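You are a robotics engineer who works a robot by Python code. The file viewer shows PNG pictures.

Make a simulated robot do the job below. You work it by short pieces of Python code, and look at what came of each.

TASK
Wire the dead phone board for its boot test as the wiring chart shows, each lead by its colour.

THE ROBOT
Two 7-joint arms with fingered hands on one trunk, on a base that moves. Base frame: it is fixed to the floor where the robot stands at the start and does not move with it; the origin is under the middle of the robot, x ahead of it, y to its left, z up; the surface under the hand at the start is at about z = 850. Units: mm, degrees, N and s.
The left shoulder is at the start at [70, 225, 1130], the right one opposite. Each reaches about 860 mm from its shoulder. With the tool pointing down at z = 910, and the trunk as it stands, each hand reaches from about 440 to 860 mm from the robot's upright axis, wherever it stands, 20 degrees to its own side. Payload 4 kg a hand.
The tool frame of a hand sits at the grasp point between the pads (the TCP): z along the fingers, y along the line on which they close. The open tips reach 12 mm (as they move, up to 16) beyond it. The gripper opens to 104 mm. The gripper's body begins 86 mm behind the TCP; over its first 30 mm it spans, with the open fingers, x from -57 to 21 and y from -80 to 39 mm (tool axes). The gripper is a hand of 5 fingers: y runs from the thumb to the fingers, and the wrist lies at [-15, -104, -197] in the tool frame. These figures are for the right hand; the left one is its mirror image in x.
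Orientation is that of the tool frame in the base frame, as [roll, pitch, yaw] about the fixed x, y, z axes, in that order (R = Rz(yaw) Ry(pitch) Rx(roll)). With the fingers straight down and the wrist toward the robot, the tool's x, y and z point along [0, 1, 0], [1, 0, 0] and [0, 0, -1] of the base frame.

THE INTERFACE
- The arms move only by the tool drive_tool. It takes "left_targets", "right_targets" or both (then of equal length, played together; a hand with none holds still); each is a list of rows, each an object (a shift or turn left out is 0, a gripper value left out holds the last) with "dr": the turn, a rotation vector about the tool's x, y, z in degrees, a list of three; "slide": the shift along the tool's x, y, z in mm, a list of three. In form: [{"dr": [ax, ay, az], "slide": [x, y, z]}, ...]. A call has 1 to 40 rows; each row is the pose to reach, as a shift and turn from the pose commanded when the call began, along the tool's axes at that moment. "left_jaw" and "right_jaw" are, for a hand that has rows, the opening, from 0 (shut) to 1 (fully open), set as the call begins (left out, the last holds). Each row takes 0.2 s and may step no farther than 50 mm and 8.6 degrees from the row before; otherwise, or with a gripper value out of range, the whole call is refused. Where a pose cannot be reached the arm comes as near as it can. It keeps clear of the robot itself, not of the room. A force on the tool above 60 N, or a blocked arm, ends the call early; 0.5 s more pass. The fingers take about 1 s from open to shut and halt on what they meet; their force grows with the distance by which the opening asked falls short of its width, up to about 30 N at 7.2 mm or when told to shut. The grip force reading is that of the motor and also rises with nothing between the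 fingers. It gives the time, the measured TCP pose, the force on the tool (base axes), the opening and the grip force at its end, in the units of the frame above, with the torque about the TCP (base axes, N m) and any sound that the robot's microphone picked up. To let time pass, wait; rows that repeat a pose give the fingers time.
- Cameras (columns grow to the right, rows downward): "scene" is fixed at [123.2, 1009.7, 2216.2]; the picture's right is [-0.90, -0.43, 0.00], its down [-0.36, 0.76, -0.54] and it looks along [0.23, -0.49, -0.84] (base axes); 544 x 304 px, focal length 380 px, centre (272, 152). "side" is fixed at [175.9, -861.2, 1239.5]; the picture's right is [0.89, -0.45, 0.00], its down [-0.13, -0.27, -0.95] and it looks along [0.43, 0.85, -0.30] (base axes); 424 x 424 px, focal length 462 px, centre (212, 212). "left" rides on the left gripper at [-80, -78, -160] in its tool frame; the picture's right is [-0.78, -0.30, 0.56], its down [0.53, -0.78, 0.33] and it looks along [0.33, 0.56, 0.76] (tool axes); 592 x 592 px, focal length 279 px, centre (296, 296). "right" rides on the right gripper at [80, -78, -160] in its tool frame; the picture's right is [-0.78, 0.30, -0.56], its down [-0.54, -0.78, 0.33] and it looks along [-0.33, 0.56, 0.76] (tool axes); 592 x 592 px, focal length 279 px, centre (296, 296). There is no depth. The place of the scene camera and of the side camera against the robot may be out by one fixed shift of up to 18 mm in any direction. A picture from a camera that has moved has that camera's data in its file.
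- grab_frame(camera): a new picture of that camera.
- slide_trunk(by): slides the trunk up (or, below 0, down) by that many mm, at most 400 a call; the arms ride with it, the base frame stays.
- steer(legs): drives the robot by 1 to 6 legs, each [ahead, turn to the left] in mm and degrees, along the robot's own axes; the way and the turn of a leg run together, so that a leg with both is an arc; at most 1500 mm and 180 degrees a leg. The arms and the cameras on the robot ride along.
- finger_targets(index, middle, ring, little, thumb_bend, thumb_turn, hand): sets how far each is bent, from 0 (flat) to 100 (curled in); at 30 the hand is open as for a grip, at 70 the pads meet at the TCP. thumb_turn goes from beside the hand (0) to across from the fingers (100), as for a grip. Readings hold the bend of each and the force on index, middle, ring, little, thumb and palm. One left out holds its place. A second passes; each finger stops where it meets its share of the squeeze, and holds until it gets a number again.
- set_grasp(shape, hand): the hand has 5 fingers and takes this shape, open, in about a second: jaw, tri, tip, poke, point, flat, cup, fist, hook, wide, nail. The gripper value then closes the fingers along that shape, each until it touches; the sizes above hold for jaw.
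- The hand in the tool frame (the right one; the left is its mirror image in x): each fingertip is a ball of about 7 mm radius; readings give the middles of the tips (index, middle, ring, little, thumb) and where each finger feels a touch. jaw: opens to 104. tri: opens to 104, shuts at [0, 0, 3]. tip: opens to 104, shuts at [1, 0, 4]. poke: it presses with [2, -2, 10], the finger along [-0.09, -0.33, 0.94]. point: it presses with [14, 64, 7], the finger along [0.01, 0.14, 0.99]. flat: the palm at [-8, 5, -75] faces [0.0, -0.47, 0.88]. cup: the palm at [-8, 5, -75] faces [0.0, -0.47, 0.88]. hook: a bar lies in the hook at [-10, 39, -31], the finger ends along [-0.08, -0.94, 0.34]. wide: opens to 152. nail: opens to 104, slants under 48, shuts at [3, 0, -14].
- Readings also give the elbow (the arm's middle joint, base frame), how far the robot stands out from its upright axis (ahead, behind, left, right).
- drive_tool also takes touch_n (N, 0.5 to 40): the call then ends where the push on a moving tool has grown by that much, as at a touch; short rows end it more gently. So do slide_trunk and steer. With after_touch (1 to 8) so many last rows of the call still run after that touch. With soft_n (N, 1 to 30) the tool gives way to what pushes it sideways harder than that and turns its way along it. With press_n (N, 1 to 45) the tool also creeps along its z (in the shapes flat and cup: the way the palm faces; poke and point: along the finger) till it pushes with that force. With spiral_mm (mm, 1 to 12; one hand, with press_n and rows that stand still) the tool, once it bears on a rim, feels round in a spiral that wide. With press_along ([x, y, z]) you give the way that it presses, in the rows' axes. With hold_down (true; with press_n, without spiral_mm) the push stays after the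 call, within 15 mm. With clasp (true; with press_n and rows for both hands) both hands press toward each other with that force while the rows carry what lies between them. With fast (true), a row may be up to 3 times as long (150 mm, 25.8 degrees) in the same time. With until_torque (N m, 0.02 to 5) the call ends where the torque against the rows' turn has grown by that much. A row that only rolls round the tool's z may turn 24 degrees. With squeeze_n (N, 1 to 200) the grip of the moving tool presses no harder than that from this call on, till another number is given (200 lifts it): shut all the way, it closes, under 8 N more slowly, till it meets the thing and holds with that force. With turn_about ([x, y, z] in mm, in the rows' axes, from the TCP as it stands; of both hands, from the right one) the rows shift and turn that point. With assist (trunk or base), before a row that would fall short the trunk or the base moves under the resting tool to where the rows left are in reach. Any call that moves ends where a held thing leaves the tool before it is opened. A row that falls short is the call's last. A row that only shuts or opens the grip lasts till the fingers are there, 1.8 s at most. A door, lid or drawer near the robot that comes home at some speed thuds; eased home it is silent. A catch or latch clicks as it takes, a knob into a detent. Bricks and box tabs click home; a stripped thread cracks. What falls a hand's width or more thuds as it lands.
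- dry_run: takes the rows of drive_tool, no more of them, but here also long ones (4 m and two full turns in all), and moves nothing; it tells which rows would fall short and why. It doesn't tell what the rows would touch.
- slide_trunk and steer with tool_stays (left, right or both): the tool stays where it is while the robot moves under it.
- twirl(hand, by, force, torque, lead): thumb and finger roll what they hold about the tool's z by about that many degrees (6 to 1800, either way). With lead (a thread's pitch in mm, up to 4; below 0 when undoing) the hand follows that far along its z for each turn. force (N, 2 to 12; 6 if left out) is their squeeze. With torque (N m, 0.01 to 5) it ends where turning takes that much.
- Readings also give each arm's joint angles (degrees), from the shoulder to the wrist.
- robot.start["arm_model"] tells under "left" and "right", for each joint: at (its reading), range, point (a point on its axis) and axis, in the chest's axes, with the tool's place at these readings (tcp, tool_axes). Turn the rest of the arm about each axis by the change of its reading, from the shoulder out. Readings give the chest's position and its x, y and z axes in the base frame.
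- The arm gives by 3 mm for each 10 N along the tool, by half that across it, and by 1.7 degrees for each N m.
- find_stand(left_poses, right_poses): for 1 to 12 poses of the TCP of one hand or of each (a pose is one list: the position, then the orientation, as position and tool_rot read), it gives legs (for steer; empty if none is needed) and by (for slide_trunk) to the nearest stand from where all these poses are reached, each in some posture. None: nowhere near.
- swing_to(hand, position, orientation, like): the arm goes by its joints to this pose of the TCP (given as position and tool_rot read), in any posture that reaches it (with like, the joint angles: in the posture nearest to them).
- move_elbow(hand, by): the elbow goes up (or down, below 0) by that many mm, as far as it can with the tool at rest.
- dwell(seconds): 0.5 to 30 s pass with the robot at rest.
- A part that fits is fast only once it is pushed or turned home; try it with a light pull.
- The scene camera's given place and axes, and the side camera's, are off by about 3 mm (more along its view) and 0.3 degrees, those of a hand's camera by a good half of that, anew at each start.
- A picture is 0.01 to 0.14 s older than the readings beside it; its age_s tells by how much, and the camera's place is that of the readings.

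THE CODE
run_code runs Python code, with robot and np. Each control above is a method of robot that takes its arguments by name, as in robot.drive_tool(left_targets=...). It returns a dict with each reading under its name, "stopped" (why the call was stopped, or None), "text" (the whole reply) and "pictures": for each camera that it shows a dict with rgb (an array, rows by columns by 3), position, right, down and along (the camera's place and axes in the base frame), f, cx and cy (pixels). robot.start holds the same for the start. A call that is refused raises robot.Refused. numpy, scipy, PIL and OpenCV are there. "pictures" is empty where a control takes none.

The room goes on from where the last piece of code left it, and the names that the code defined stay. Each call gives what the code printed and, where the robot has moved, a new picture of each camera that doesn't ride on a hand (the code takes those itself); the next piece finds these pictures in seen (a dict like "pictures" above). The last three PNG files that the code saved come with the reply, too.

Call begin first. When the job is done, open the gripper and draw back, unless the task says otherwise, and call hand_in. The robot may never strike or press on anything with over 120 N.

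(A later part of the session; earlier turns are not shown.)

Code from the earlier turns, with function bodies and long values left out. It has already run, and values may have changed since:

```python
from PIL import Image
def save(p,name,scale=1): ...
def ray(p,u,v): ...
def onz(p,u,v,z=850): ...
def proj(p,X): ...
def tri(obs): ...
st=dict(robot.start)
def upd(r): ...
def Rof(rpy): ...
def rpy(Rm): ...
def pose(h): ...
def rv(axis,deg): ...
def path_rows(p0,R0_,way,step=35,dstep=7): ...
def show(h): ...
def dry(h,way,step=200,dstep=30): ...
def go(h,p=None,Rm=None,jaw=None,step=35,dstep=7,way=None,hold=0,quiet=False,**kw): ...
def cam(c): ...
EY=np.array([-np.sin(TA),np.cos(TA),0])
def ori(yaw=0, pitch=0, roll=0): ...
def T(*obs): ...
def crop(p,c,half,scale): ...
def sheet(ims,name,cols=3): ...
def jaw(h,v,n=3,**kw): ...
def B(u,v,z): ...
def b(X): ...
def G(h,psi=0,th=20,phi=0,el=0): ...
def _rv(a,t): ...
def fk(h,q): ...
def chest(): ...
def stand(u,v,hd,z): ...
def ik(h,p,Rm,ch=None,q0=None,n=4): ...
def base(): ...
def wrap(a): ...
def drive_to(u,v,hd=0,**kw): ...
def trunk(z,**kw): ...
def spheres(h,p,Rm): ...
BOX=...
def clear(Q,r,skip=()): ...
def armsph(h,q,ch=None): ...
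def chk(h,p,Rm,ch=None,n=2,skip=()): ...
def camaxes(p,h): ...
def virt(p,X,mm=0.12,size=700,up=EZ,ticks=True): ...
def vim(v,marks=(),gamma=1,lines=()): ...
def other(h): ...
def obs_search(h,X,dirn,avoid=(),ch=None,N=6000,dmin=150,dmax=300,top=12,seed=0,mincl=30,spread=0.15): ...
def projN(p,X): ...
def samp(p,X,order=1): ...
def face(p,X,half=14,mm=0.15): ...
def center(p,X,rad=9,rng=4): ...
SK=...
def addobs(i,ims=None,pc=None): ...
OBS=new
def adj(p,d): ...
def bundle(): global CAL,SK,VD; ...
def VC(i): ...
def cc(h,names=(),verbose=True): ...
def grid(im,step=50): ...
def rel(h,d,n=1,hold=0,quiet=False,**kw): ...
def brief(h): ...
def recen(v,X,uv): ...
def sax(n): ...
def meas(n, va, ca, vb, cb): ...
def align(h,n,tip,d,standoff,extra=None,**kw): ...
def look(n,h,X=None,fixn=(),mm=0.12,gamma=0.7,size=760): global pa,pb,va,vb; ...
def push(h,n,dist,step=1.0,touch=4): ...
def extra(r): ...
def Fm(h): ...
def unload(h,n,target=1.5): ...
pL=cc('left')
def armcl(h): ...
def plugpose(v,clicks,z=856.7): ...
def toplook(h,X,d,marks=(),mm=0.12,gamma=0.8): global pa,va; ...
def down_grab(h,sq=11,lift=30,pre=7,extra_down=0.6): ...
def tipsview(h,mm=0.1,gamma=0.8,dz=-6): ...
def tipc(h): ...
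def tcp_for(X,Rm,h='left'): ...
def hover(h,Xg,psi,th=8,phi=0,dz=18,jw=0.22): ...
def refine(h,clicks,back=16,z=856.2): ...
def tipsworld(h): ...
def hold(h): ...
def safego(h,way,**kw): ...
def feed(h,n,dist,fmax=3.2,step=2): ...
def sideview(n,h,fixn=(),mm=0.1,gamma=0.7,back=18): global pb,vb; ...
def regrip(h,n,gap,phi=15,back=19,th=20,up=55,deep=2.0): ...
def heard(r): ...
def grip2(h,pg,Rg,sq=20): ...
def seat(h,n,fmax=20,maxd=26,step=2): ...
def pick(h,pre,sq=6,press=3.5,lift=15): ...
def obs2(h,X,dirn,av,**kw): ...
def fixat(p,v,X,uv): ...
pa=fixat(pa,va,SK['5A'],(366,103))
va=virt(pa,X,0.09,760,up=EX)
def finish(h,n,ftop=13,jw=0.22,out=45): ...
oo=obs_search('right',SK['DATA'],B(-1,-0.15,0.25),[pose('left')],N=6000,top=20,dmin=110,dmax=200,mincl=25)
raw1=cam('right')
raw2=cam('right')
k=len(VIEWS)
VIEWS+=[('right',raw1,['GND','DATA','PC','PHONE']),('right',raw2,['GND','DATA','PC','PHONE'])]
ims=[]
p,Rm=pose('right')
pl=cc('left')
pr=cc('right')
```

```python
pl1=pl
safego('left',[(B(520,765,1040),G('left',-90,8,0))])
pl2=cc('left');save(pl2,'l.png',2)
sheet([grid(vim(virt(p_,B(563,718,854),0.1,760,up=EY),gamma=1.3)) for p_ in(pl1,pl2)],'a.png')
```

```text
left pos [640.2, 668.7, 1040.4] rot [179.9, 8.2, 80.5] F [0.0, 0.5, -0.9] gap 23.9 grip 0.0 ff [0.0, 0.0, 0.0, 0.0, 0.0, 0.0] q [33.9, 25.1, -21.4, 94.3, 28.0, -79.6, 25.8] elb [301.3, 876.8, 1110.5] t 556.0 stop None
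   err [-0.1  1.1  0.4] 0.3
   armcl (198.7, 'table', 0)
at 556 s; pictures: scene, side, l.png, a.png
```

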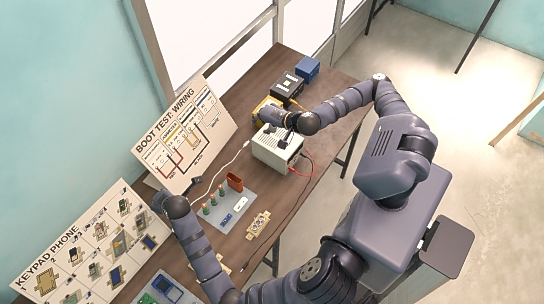

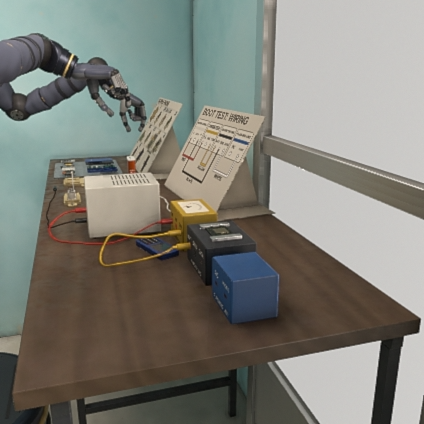

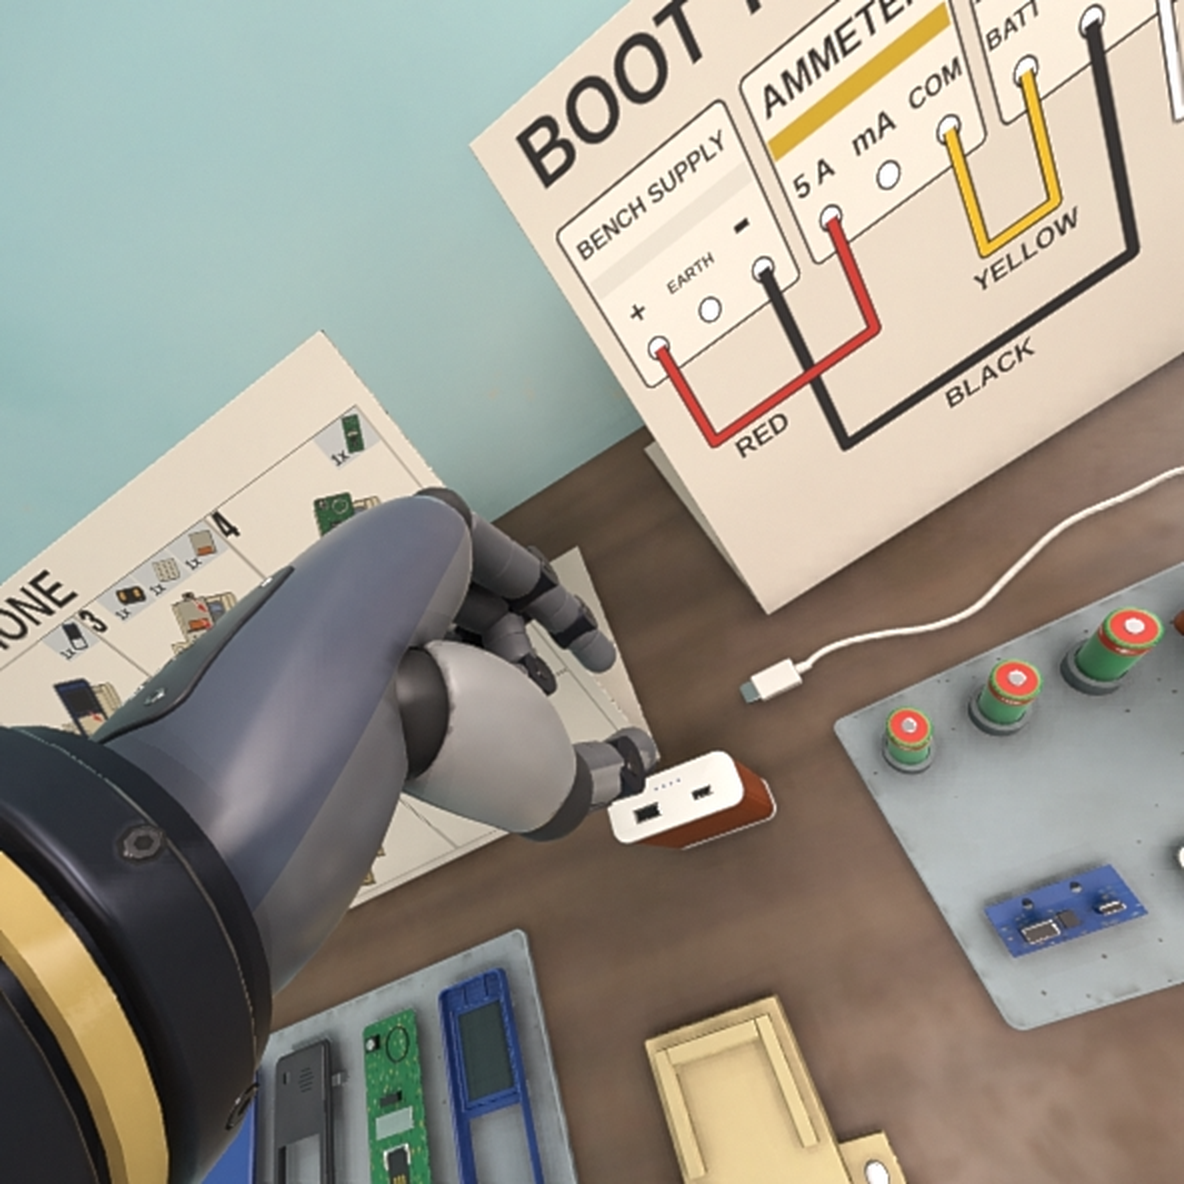

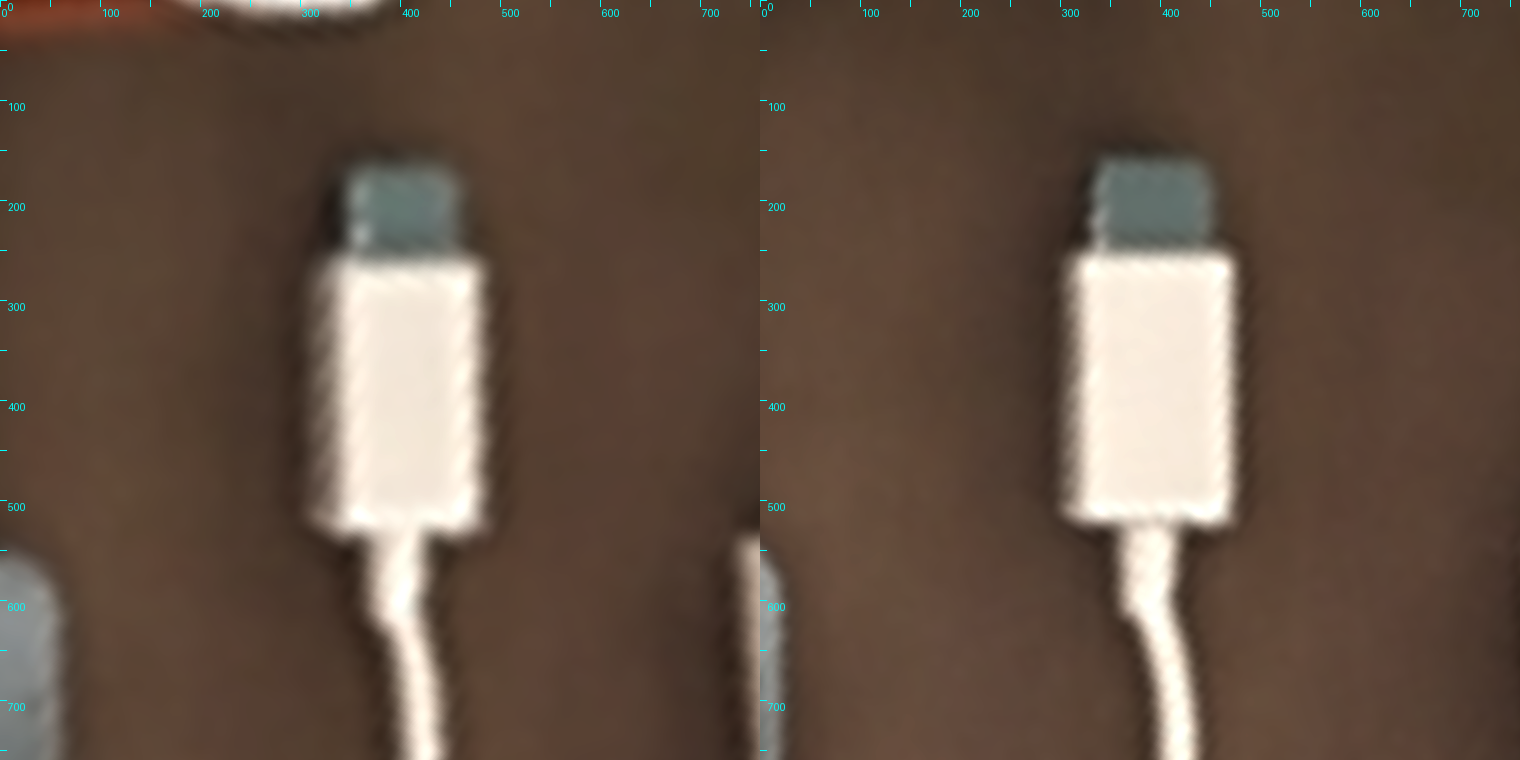

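```python
def T2(*obs): return tri([(p,u/2,v/2) for p,u,v in obs])
for k,o in {'bat3':[(pl1,885,664),(pl2,909,724)],'bat2':[(pl1,957,635),(pl2,1017,679)],'bat1':[(pl1,1035,604),(pl2,1135,626)],'pb_usbA':[(pl1,703,709),(pl2,648,813)],'pb_usbC':[(pl1,741,696),(pl2,703,792)],
 'pb_corner_br':[(pl1,769,692),(pl2,744,793)],'pb_corner_tr':[(pl1,761,673),(pl2,727,755)],'pb_corner_bl':[(pl1,683,727),(pl2,620,841)],'chart_bl':[(pl1,800,610),(pl2,768,615)],'chart_tl':[(pl1,634,292),(pl2,470,146)],'k_tr':[(pl1,539,391),(pl2,321,330)],'k_br':[(pl1,702,690),(pl2,659,757)],'tray':[(pl1,843,687),(pl2,835,725)]}.items():
    X,e=T2(*o);print(k,b(X),e)
v1=virt(pl1,B(563,718,854),0.1,760,up=EY);v2=virt(pl2,B(563,718,854),0.1,760,up=EY)
for k,o in {'fr':[(v1,483,258),(v2,474,253)],'br':[(v1,482,530),(v2,473,523)],'fl':[(v1,340,258),(v2,320,253)],'tip':[(v1,405,164),(v2,392,158)]}.items():
    X,e=tri(o);print(k,b(X),e)
```

```text
bat3 [497.  674.  918.1] [[-0.0, 0.0], [0.1, 0.0]]
bat2 [494.9 627.7 923.4] [[-0.1, 0.1], [0.3, -0.1]]
bat1 [495.2 579.9 923.2] [[-0.2, 0.2], [0.4, -0.3]]
pb_usbA [503.7 798.3 942. ] [[0.1, 0.0], [-0.1, 0.0]]
pb_usbC [502.1 769.7 941.8] [[0.2, 0.0], [-0.3, 0.0]]
pb_corner_br [492.8 750.9 950.1] [[-0.1, 0.0], [0.1, 0.0]]
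pb_corner_tr [511.7 751.2 944.3] [[-0.3, 0.0], [0.5, -0.0]]
pb_corner_bl [497.8 816.9 939.8] [[-0.1, -0.0], [0.1, 0.0]]
chart_bl [602.7 701.6 860.6] [[0.0, 0.0], [-0.0, 0.0]]
chart_tl [ 763.2  714.3 1113.4] [[-0.4, 0.7], [0.5, -1.4]]
k_tr [ 697.   806.2 1116.7] [[0.0, 0.1], [-0.1, -0.2]]
k_br [538.7 797.5 903.5] [[2.5, 0.2], [-3.5, 0.1]]
tray [525.5 700.4 849.5] [[0.0, 0.0], [0.0, 0.0]]
fr [569.9 730.2 862.7] [[0.3, -0.8], [-0.3, 0.8]]
br [569.6 703.5 863.2] [[0.6, -2.9], [-0.6, 2.9]]
fl [554.5 730.2 861.1] [[-0.1, 0.2], [0.1, -0.2]]
tip [561.9 739.5 861.1] [[0.3, -0.9], [-0.3, 0.9]]
at 556 s; pictures: none, as the robot has not moved
```

```python
BOX['pbank']=([490,748,850],[516,822,946]);BOX['tray']=([380,490,850],[527,702,856]);BOX['case']=([430,495,850],[512,535,945])
for k,v in enumerate((580,628,675)): BOX['bat%d'%k]=([484,v-11,850],[507,v+11,925])
for k in list(BOX):
    if k.startswith('chart'): del BOX[k]
for k in range(27):
    z=850+10*k
    BOX['chart%d'%k]=([628+6.2*k,280,850],[830,400,z+10]);BOX['chartm%d'%k]=([612+6.2*k,400,850],[830,560,z+10]);BOX['chartb%d'%k]=([596+6.2*k,560,850],[830,704+0.45*k,z+10]);BOX['kp%d'%k]=([545+5.6*k,795,850],[830,1250,z+10])
Rg=G('right',90,8,0);pg=tcp_for(B(563,714,858),Rg,'right')
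print(clear(*spheres('right',pg,Rg),skip=('table',)))
for su,sv,z in[(-60,700,1250),(-80,760,1250),(-100,800,1250)]:
    ch=stand(su,sv,0,z);print(su,sv,chk('right',pg,Rg,ch,n=3,skip=('table',)))
    ch=stand(su,sv,0,1440)
    print('    ',chk('right',B(560,450,1420),G('right',90,8,-35),ch,n=3))
    print('    ',chk('right',B(440,430,1420),G('right',80,8,-35),ch,n=3))
print('stool',b(onz(pL,100,302,0)))
```

```text
(5.4, 'bat2', 3)
-60 700 ({'q': array([ 56.,  14., -74.,  77.,  27., -65.,  69.]), 'err': 0.0, 'margin': 37, 'elb': array([ 284.,  415., 1075.]), 'wr': array([ 459.,  671., 1055.])}, 'hand', (5.4, 'bat2', 3), 'arm', (53.1, 'supply', 0))
     ({'q': array([ 77.,  63., -59., 117.,  40., -59.,  59.]), 'err': 0.0, 'margin': 27, 'elb': array([ 171.,  188., 1413.]), 'wr': array([ 364.,  408., 1518.])}, 'hand', (253.8, 'wall', 4), 'arm', (401.5, 'supply', 0))
     ({'q': array([ 85.,  78., -65., 142.,  39., -75.,  77.]), 'err': 0.1, 'margin': 2, 'elb': array([  99.,  156., 1441.]), 'wr': array([ 239.,  422., 1518.])}, 'hand', (373.8, 'wall', 4), 'arm', (461.4, 'supply', 0))
-80 760 ({'q': array([ 55.,  20., -70.,  77.,  30., -61.,  62.]), 'err': 0.0, 'margin': 43, 'elb': array([ 253.,  439., 1074.]), 'wr': array([ 459.,  671., 1055.])}, 'hand', (5.4, 'bat2', 3), 'arm', (79.8, 'supply', 0))
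     ({'q': array([ 71.,  67., -52., 109.,  47., -51.,  48.]), 'err': 0.0, 'margin': 35, 'elb': array([ 130.,  237., 1405.]), 'wr': array([ 364.,  408., 1518.])}, 'hand', (253.8, 'wall', 4), 'arm', (408.7, 'supply', 0))
     ({'q': array([ 65.,  86., -46., 135.,  42., -62.,  69.]), 'err': 0.1, 'margin': 9, 'elb': array([  31.,  207., 1436.]), 'wr': array([ 239.,  422., 1518.])}, 'hand', (373.8, 'wall', 4), 'arm', (486.2, 'supply', 0))
-100 800 ({'q': array([ 55.,  23., -67.,  74.,  33., -58.,  55.]), 'err': 0.0, 'margin': 46, 'elb': array([ 229.,  464., 1077.]), 'wr': array([ 459.,  671., 1055.])}, 'hand', (5.4, 'bat2', 3), 'arm', (81.4, 'bat2', 4))
     ({'q': array([ 69.,  67., -49., 102.,  53., -47.,  38.]), 'err': 0.0, 'margin': 42, 'elb': array([ 108.,  277., 1401.]), 'wr': array([ 364.,  408., 1518.])}, 'hand', (253.8, 'wall', 4), 'arm', (414.9, 'supply', 0))
     ({'q': array([ 50.,  88., -33., 128.,  45., -53.,  63.]), 'err': 0.0, 'margin': 16, 'elb': array([  -3.,  245., 1439.]), 'wr': array([ 239.,  422., 1518.])}, 'hand', (373.8, 'wall', 4), 'arm', (495.9, 'supply', 2))
stool [1655.3 1554.6    0. ]
at 556 s; pictures: none, as the robot has not moved
```

```python
safego('left',[(B(430,850,1120),G('left',-70,12,0)),(B(330,960,1130),G('left',-10,15,25))])
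pq=cc('left');save(pq,'l.png',2)
```

```text
left pos [487.5, 891.9, 1129.7] rot [-154.3, 13.7, 167.2] F [0.1, -0.1, 0.1] gap 23.9 grip 0.1 ff [0.0, 0.0, 0.0, 0.0, 0.0, 0.1] q [11.4, 56.2, 8.8, 122.4, 52.0, -115.2, 106.6] elb [202.9, 1040.1, 1175.7] t 559.5 stop None
   err [ 2.   0.4 -0.3] 0.4
   armcl (308.5, 'table', 0)
at 560 s; pictures: scene, side, l.png
```

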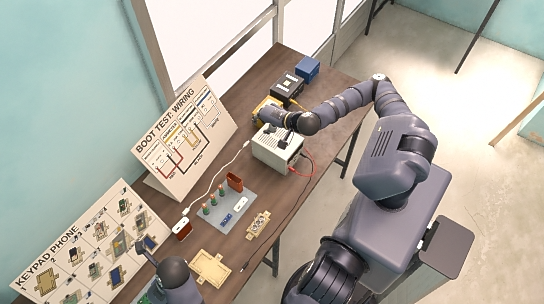

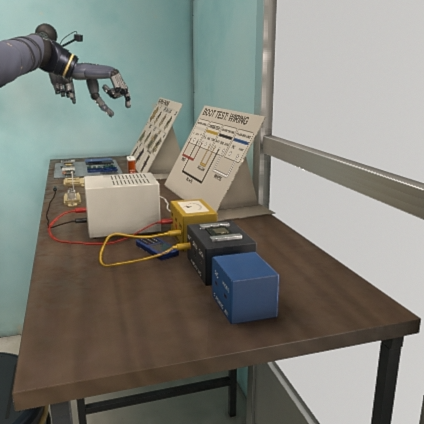

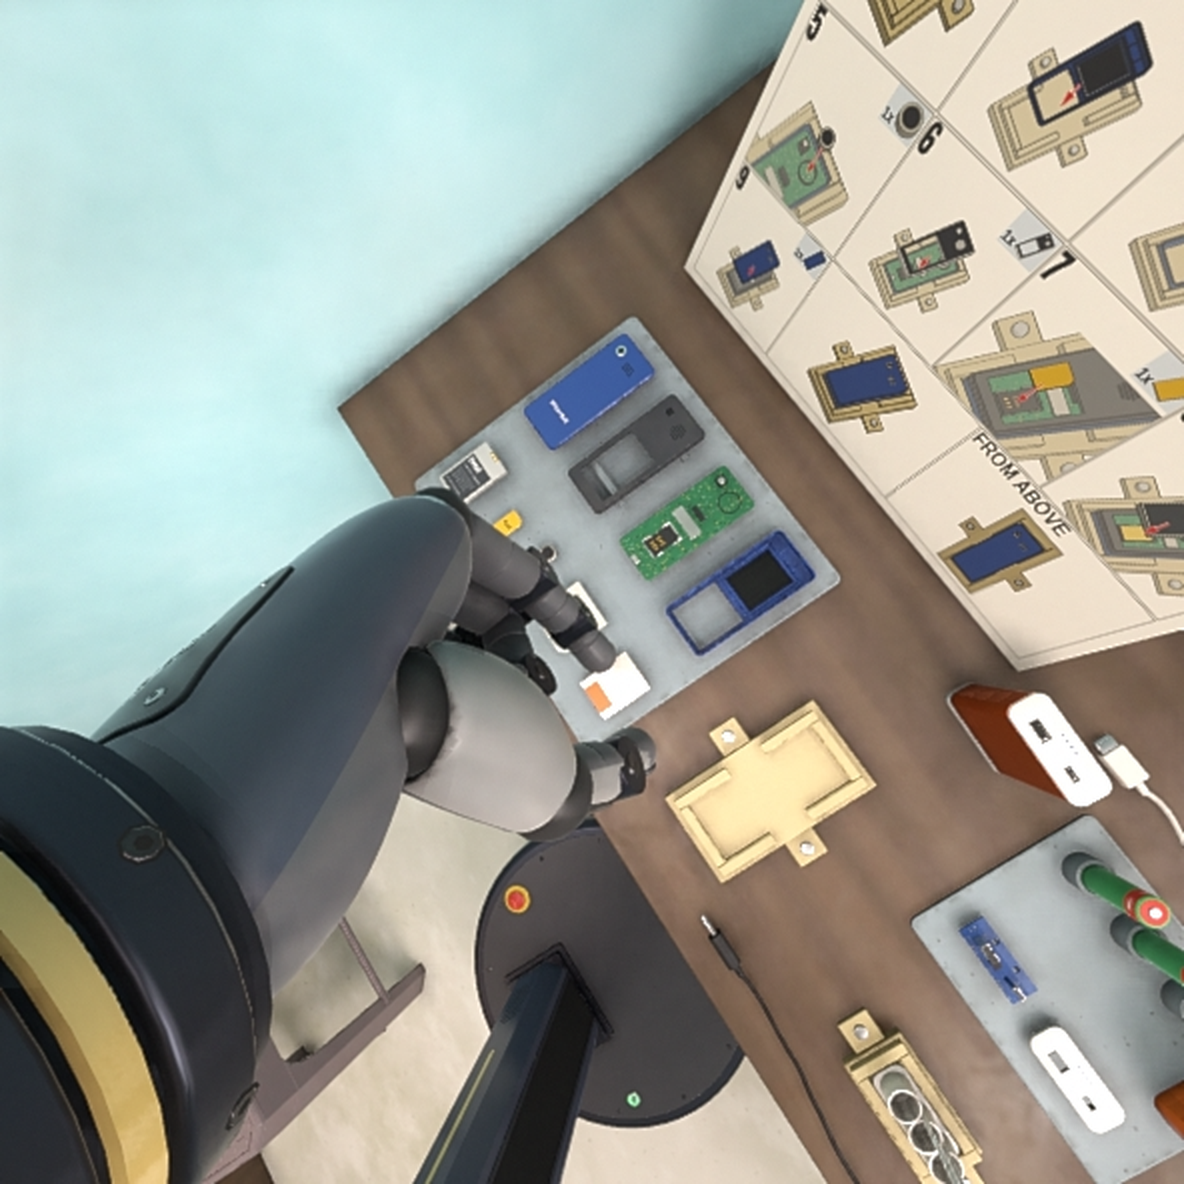

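```python
print('stool foot',b(onz(pq,422/2,970/2,0)),'table corner',b(onz(pq,339/2,408/2,850)),b(onz(pq,770/2,65/2,850)))
print('black plug',b(onz(pq,705/2,917/2,856)),b(onz(pq,733/2,965/2,856)))
print('base edge',b(onz(pq,476/2,960/2,250)))
for k,o in {'bat3':[(pl1,885,664),(pl2,909,724),(pq,1155,913)],'pbA':[(pl1,703,709),(pl2,648,813),(pq,1041,730)],'k_br':[(pl2,659,757),(pq,1019,671)],'tipA':[(pl2,746,695),(pq,1103,740)]}.items():
    X,e=T2(*o);print(k,b(X),e)
show('left');show('right')
```

```text
stool foot [-615.5  688.     0. ] table corner [ 219.6 1337.4  850. ] [ 717.9 1337.9  850. ]
black plug [250.6 781.8 856. ] [248.5 742.7 856. ]
base edge [-322.2  700.7  250. ]
bat3 [497.9 673.7 914.9] [[0.1, 0.5], [-0.3, -0.3], [0.5, 0.2]]
pbA [506.1 800.2 935.8] [[-0.2, 0.8], [-0.3, -1.1], [0.3, 0.5]]
k_br [552.3 807.7 850.8] [[0.3, 0.5], [0.5, -0.3]]
tipA [565.  738.7 851.3] [[-0.2, -0.3], [-0.3, 0.2]]
left pos [487.5, 891.9, 1129.7] rot [-154.3, 13.7, 167.2] F [0.1, -0.1, 0.1] gap 23.9 grip 0.1 ff [0.0, 0.0, 0.0, 0.0, 0.0, 0.1] q [11.4, 56.2, 8.8, 122.4, 52.0, -115.2, 106.6] elb [202.9, 1040.1, 1175.7] t 559.5 stop None
right pos [494.2, 312.7, 1137.5] rot [155.2, -0.2, 79.7] F [-0.3, 0.0, 0.5] gap 29.0 grip 0.2 ff [0.0, 0.0, 0.1, 0.0, 0.0, 0.0] q [58.4, 51.0, -70.5, 130.3, 11.7, -80.6, 75.9] elb [161.3, 61.1, 1238.8] t 559.5 stop None
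at 560 s; pictures: none, as the robot has not moved
```

```python
BOX['lwall']=([-2000,1338,0],[2000,1600,2500])
safego('left',[(B(400,860,1130),G('left',-60,12,5)),(B(390,720,1130),G('left',-95,10,-10))])
r=upd(robot.move_elbow(hand='left',by=-60));show('left');print(st['stands out'])
r=upd(robot.steer(legs=[[0,-30],[-163,0],[0,60],[185,0],[0,-29.6]]));print(np.array(base()),r['stopped'])
show('left');show('right');print(armcl('left'),armcl('right'))
```

```text
left pos [502.8, 643.7, 1129.4] rot [170.3, 9.8, 73.3] F [-0.9, -0.4, -0.1] gap 23.9 grip 0.1 ff [0.1, 0.0, 0.0, 0.1, 0.1, 0.0] q [34.5, 48.5, -36.0, 132.5, 35.2, -80.7, 54.4] elb [278.2, 988.7, 1174.1] t 562.9 stop None
   err [-1.8 -1.2 -0.6] 0.6
   armcl (250.5, 'lwall', 0)
left pos [502.9, 643.7, 1129.1] rot [170.3, 9.9, 73.4] F [-0.3, -0.3, 0.5] gap 23.9 grip 0.1 ff [0.0, 0.1, 0.1, 0.0, 0.0, 0.0] q [26.0, 37.6, -23.4, 132.4, 31.6, -88.0, 43.3] elb [261.7, 948.2, 1116.9] t 563.8 stop None
[574.0, 270.0, 495.0, 542.0]
[ -83.6  734.5    0.3 1350.4] None
left pos [550.6, 820.1, 1130.6] rot [170.0, 9.9, 74.1] F [0.7, -0.3, 0.0] gap 23.9 grip 0.1 ff [0.0, 0.0, 0.0, 0.0, 0.1, 0.1] q [25.9, 37.7, -23.6, 132.6, 31.3, -87.9, 43.5] elb [306.0, 1117.7, 1119.2] t 572.1 stop None
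right pos [547.2, 489.3, 1138.2] rot [155.2, 0.0, 80.4] F [0.2, 0.3, 0.4] gap 29.0 grip 0.0 ff [0.0, 0.0, 0.0, 0.0, 0.0, 0.0] q [58.0, 50.9, -70.5, 130.3, 11.4, -80.6, 75.9] elb [225.0, 230.4, 1238.2] t 572.1 stop None
(114.2, 'lwall', 0) (236.8, 'supply', 0)
at 572 s; pictures: scene, side
```

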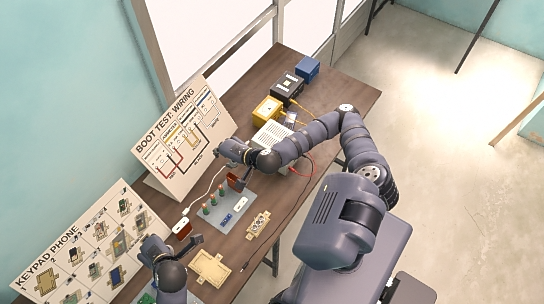

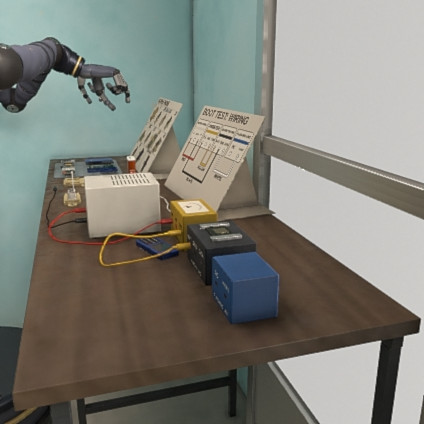

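```python
trunk(1290)
Rg=G('right',90,4,0);Xg=B(563.5,716,858)
print(dry('right',[(B(530,690,1060),Rg),(tcp_for(Xg,Rg,'right'),Rg)]))
safego('right',[(B(520,680,1060),Rg)],jaw=0.27)
safego('right',[(tcp_for(Xg+[0,0,90],Rg,'right'),Rg)],step=15)
print(clear(*spheres('right',*pose('right'))),clear(*spheres('right',tcp_for(Xg,Rg,'right'),Rg),skip=('table',)))
sheet([toplook('right',Xg,EY,mm=0.14,gamma=1.2)],'a.png');save(pa,'r.png',1.5);save(cc('left'),'l.png',1.5)
```

```text
trunk [ -83.1  732.     0.3 1290.1] None
every row is in reach
right fingertips at the last pose, as now bent (base frame): [[696.0, 609.0, 856.0], [668.0, 601.0, 907.0], [663.0, 586.0, 913.0], [660.0, 574.0, 920.0], [651.0, 617.0, 857.0]]
right pos [626.6, 585.2, 1058.1] rot [-179.8, -4.0, 80.7] F [-0.7, 0.4, 0.7] gap 27.4 grip 0.0 ff [0.0, 0.1, 0.0, 0.0, 0.0, 0.0] q [68.1, 25.5, -67.2, 97.2, 39.7, -84.8, 64.1] elb [335.2, 330.9, 1181.5] t 575.4 stop None
   err [ 0.5  1.4 -1.9] 0.4
   armcl (149.1, 'supply', 0)
right pos [673.7, 611.6, 951.4] rot [-179.8, -4.0, 80.2] F [-0.4, -0.2, 0.8] gap 27.4 grip 0.2 ff [0.0, 0.0, 0.0, 0.0, 0.0, 0.0] q [61.9, 16.3, -72.1, 77.7, 31.6, -70.3, 63.0] elb [340.0, 385.6, 1143.6] t 578.0 stop None
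   err [-1.3 -0.1 -0.4] 0.3
   armcl (124.6, 'supply', 0)
(36.4, 'pbank', 1) (7.5, 'chartb2', 9)
at 578 s; pictures: scene, side, a.png, r.png, l.png
```

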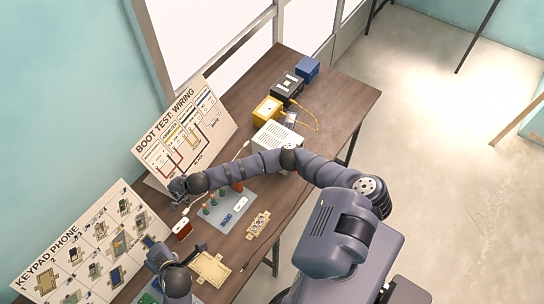

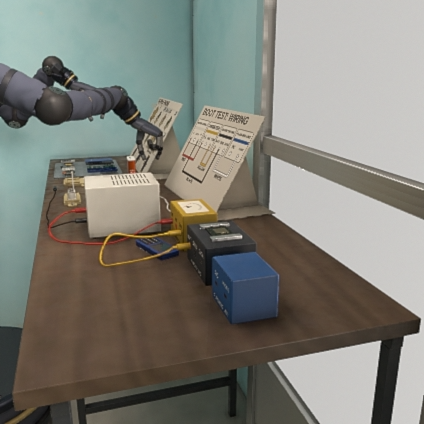

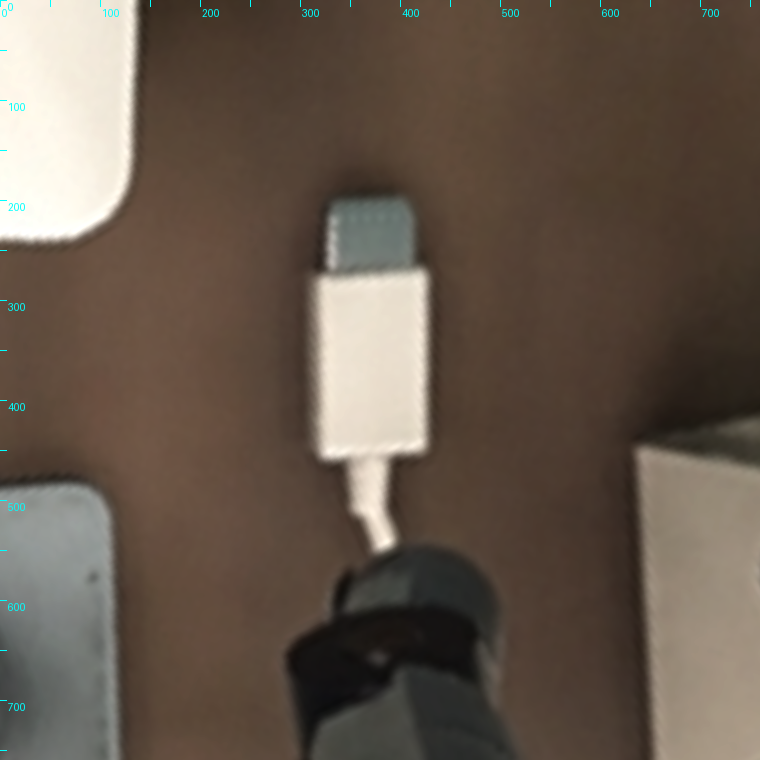

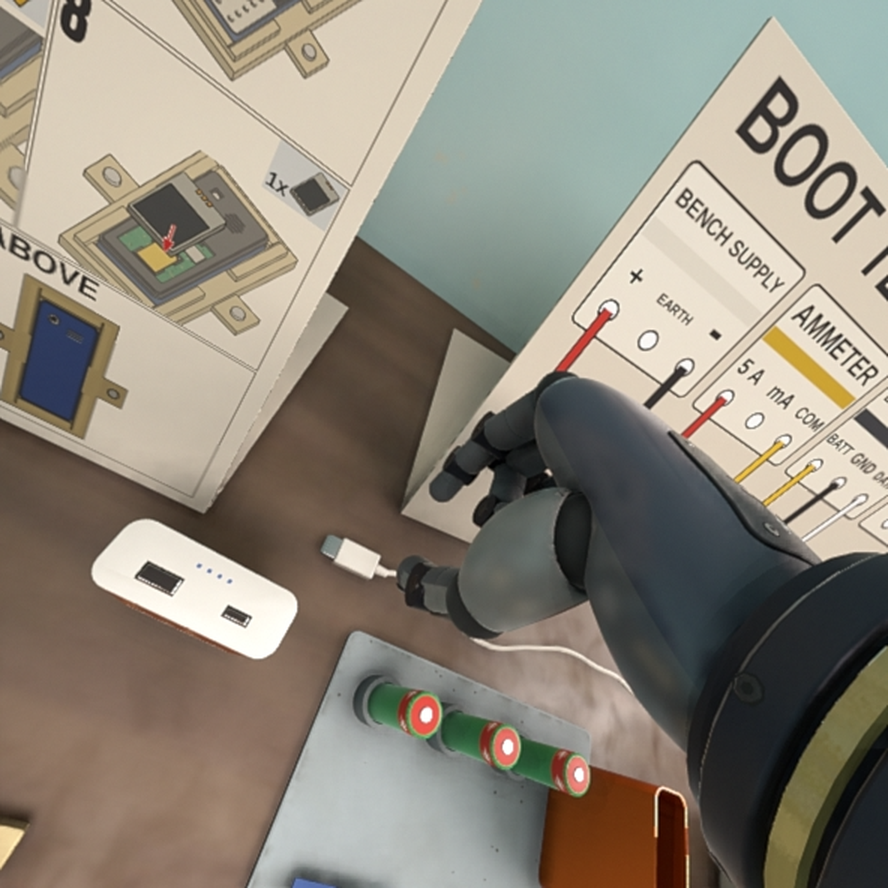

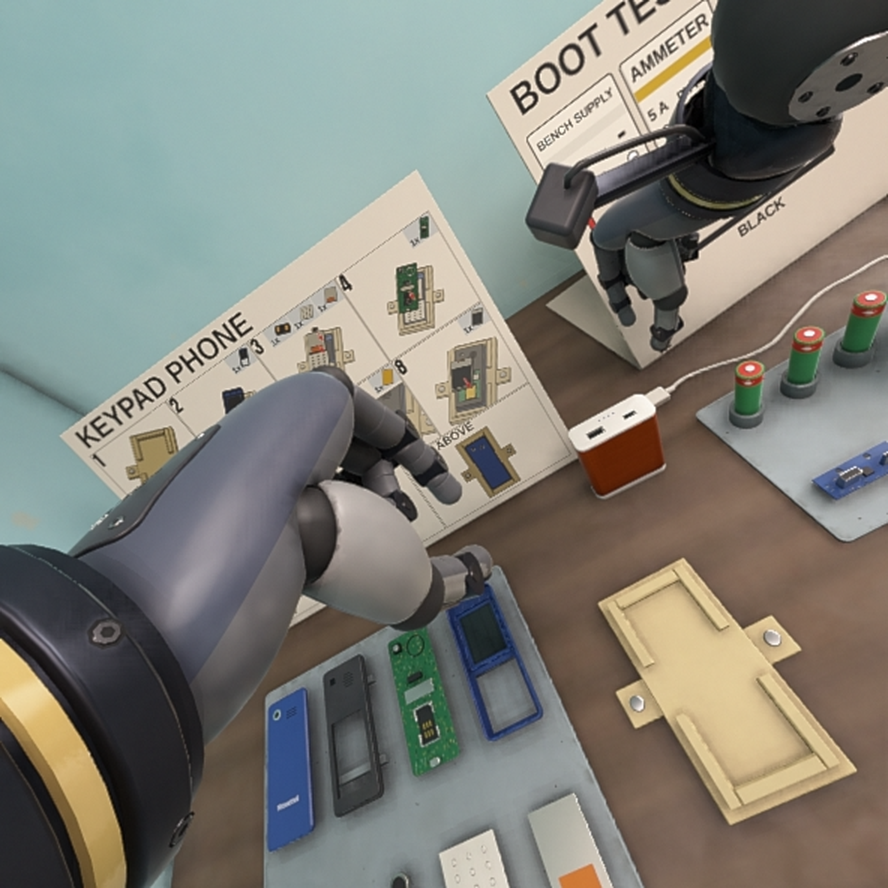

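```python
Pn,d,psi=plugpose(va,[(372,197),(373.5,270),(374,455)],858)
Xg=Pn[1]-d*14;Rg=G('right',psi,4,0)
go('right',tcp_for(Xg+[0,0,22],Rg,'right'),Rg,step=8,hold=1,touch_n=2,quiet=True);brief('right')
i1=toplook('right',Xg,d,mm=0.12,gamma=1.2)
i2=grid(vim(virt(cc('left'),B(520,690,920),0.3,760)))
sheet([i1,i2],'a.png')
```

```text
pts [[562.4, 741.8, 858.0], [562.6, 731.6, 858.0], [562.7, 705.1, 858.0]] psi 90.3
right pos [563.8 717.  884.8] F [0.3 1.1 0.1] M [-0.02, -0.02, 0.03] gap 27.4 grip 0.1 ff [0.1, 0.0, 0.1, 0.0, 0.0, 0.1] t 581.1 stop None
at 581 s; pictures: scene, side, a.png
```

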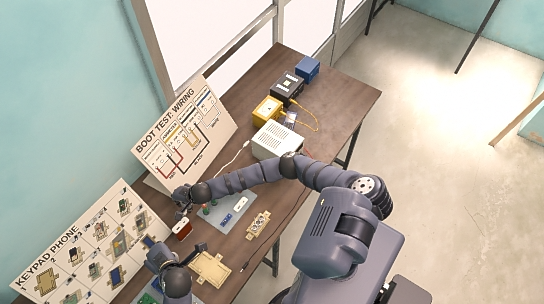

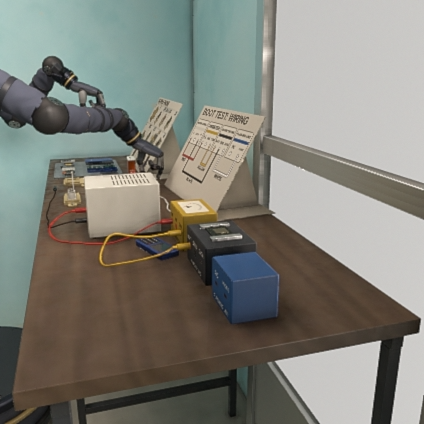

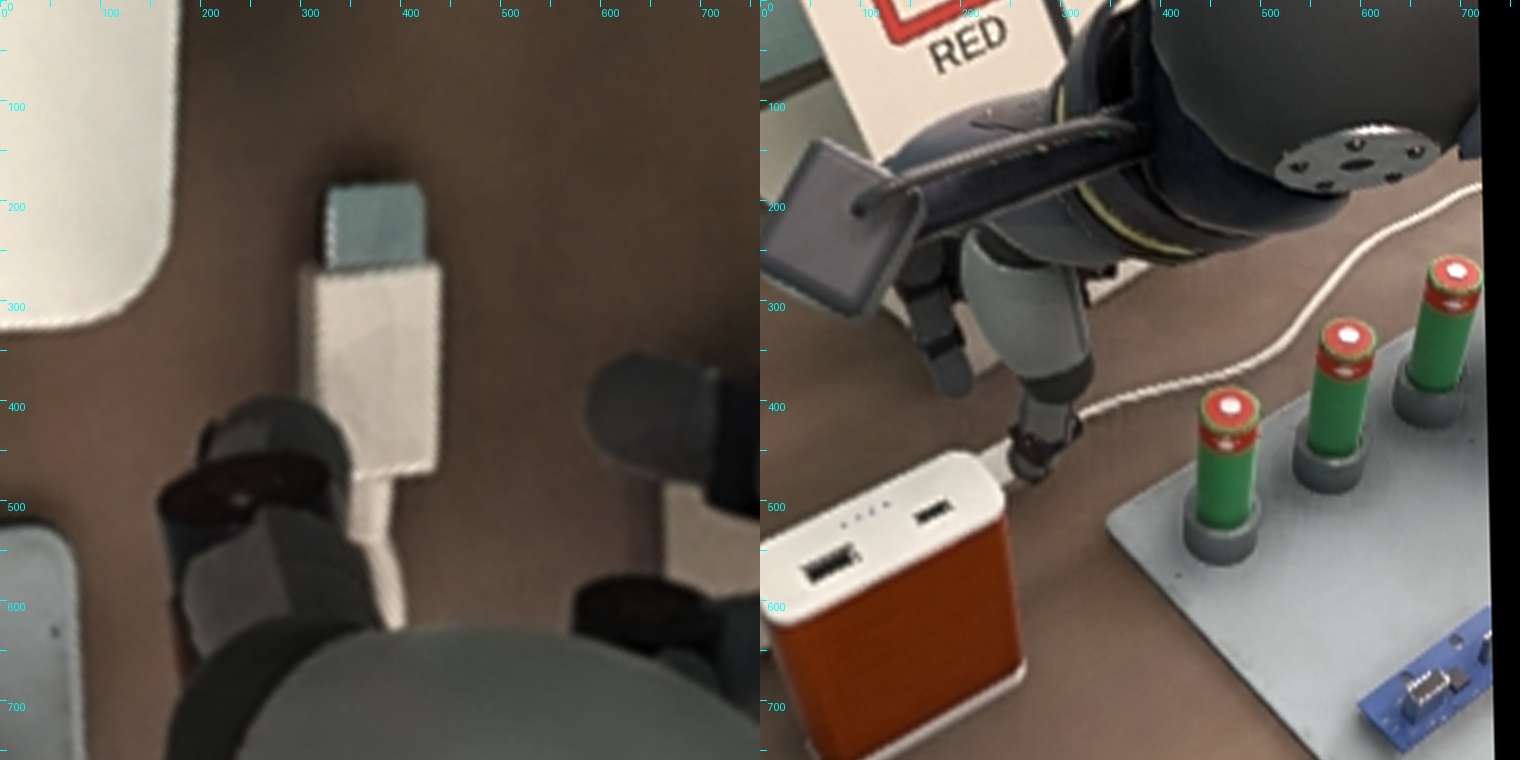

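```python
Xg,d=refine('right',[(376,183),(379,272),(379,474)],back=14,z=858)
pick('right',12,sq=6)
i1=toplook('right',Xg+[0,0,15],d,gamma=1.2)
upd(robot.dwell(seconds=3));hold('right')
sheet([i1,toplook('right',Xg+[0,0,15],d,gamma=1.2)],'a.png')
```

```text
pts [[562.1, 741.7, 858.0], [562.6, 731.0, 858.0], [562.7, 705.5, 858.0]] psi 90.8
corr [-1.1 -0.2  0. ]
right pos [563.3 717.4 862.4] F [ 0.5 -0.3  0.6] M [0.03, -0.01, -0.01] gap 27.3 grip 0.1 ff [0.0, 0.1, 0.0, 0.1, 0.5, 0.0] t 585.6 stop stopped in row 12 (right hand): the force on the tool changed by as much as was asked; the commanded pose now lies on the row's line, as far along as the tool got
   touch [None, None, None, None, [2.0, -24.3, 13.1]]
right pos [563.1 717.6 862.3] F [ 0.1 -0.3  4.3] M [0.01, 0.09, 0.01] gap 28.4 grip 0.0 ff [0.0, 0.1, 0.0, 0.0, 4.1, 0.0] t 586.7 stop None
   touch [None, None, None, None, [-0.8, -24.0, 12.8]]
right pos [563.4 715.8 862.1] F [ 0.1 -0.5  1. ] M [-0.01, 0.04, -0.02] gap 9.7 grip 6.1 ff [6.4, 0.1, 0.1, 0.0, 8.4, 0.0] t 588.4 stop None
   gap 9.7 grip 6.1 ff 6.4 8.4 [0.9, 12.5, 4.4] [0.4, -14.1, 3.1] [[0.9, 7.5, 3.6], None, None, None, [1.1, -11.5, 5.8]]
right pos [562.9 717.6 877.4] F [ 0.4 -0.7 -0.7] M [-0.02, 0.01, 0.01] gap 9.7 grip 5.2 ff [6.5, 0.0, 0.0, 0.0, 6.4, 0.0] t 589.4 stop None
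   gap 9.7 grip 5.2 ff 6.5 6.4 [0.9, 12.5, 4.4] [0.4, -14.1, 3.1] [[0.6, 7.7, 4.1], None, None, None, [0.2, -8.0, 4.5]]
   gap 9.7 grip 6.3 ff 6.5 6.3 [0.9, 12.5, 4.4] [0.4, -14.1, 3.1] [[1.0, 8.0, 3.5], None, None, None, [-0.6, -8.0, 3.7]]
at 592 s; pictures: scene, side, a.png
```

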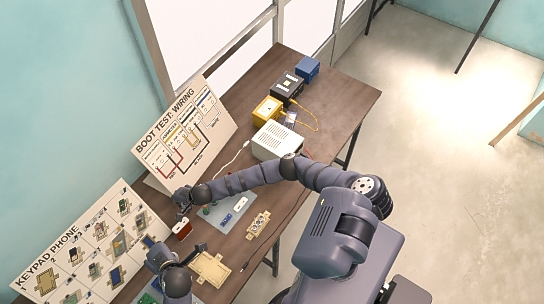

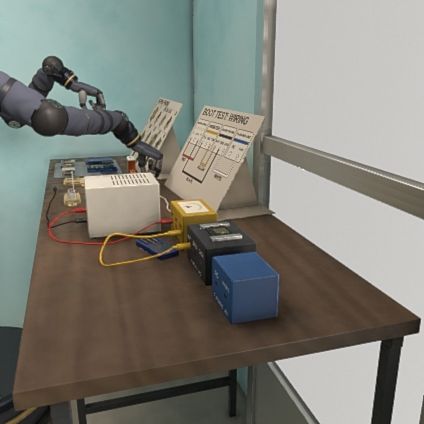

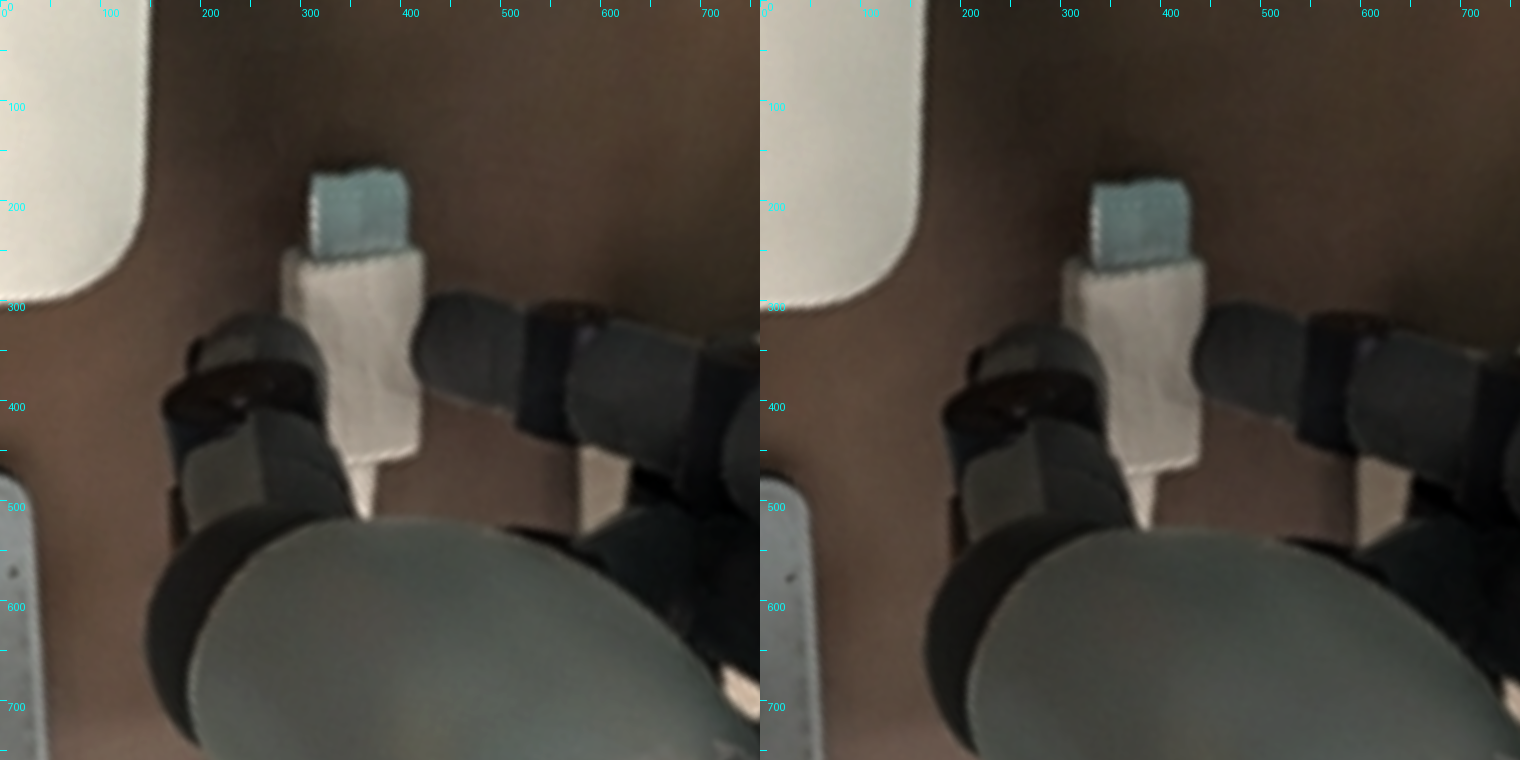

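```python
import inspect
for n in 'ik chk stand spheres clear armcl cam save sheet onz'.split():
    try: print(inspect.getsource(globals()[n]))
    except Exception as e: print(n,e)
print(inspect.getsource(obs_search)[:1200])
save(cam('scene'),'s.png',2.5); save(cam('right'),'r.png',1.5); save(cam('side'),'d.png',2)
```

```text
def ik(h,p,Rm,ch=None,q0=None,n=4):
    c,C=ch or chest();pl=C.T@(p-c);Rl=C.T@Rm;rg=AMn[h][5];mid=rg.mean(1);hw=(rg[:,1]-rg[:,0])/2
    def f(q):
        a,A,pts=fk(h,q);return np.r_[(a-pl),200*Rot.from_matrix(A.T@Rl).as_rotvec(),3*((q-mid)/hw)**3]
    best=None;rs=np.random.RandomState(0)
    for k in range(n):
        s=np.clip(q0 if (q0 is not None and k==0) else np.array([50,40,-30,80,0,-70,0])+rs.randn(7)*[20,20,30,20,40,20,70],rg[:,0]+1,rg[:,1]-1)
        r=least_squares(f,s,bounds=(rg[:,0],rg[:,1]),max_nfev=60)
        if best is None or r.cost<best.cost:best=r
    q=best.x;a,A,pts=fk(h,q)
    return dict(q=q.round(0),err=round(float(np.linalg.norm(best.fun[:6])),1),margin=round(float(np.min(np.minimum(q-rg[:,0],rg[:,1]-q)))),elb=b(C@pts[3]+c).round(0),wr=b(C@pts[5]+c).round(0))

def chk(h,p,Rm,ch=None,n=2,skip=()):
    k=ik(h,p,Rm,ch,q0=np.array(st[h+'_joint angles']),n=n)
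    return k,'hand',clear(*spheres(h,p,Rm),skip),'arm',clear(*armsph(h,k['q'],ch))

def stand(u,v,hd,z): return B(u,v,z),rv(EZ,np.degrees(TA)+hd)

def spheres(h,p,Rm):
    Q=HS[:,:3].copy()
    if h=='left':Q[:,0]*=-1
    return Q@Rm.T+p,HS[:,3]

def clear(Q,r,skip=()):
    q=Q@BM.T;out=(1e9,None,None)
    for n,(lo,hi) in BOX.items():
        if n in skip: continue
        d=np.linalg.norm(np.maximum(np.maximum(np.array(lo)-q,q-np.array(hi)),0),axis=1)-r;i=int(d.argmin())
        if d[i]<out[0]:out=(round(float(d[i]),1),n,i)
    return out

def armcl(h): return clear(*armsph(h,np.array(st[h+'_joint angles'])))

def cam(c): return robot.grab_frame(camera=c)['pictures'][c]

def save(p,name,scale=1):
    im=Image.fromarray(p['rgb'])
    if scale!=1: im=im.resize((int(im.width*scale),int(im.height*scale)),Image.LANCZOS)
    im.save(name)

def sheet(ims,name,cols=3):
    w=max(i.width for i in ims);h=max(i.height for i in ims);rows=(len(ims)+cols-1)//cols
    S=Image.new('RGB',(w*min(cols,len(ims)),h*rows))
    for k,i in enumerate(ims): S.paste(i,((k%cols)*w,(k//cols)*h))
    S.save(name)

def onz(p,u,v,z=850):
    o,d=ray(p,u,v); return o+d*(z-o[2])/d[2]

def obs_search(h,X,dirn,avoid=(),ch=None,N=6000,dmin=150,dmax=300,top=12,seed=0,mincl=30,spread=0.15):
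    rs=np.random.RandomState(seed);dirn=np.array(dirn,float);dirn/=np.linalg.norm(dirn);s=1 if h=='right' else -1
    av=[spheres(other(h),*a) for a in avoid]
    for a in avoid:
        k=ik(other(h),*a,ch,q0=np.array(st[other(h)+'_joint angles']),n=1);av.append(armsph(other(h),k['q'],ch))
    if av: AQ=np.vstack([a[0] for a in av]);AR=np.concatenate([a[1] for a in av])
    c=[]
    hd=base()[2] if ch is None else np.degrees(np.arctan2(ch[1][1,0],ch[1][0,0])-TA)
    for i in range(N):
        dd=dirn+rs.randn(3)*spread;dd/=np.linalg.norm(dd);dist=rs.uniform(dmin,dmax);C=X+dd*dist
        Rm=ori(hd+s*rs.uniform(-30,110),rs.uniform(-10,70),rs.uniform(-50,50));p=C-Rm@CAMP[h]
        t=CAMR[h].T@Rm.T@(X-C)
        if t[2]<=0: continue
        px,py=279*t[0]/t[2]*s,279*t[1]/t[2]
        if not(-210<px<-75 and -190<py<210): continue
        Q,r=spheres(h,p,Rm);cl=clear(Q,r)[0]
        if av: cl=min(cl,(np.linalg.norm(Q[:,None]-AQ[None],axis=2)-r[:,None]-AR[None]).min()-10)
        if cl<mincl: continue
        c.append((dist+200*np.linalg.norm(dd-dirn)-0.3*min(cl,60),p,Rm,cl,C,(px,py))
at 592 s; pictures: s.png, r.png, d.png
```

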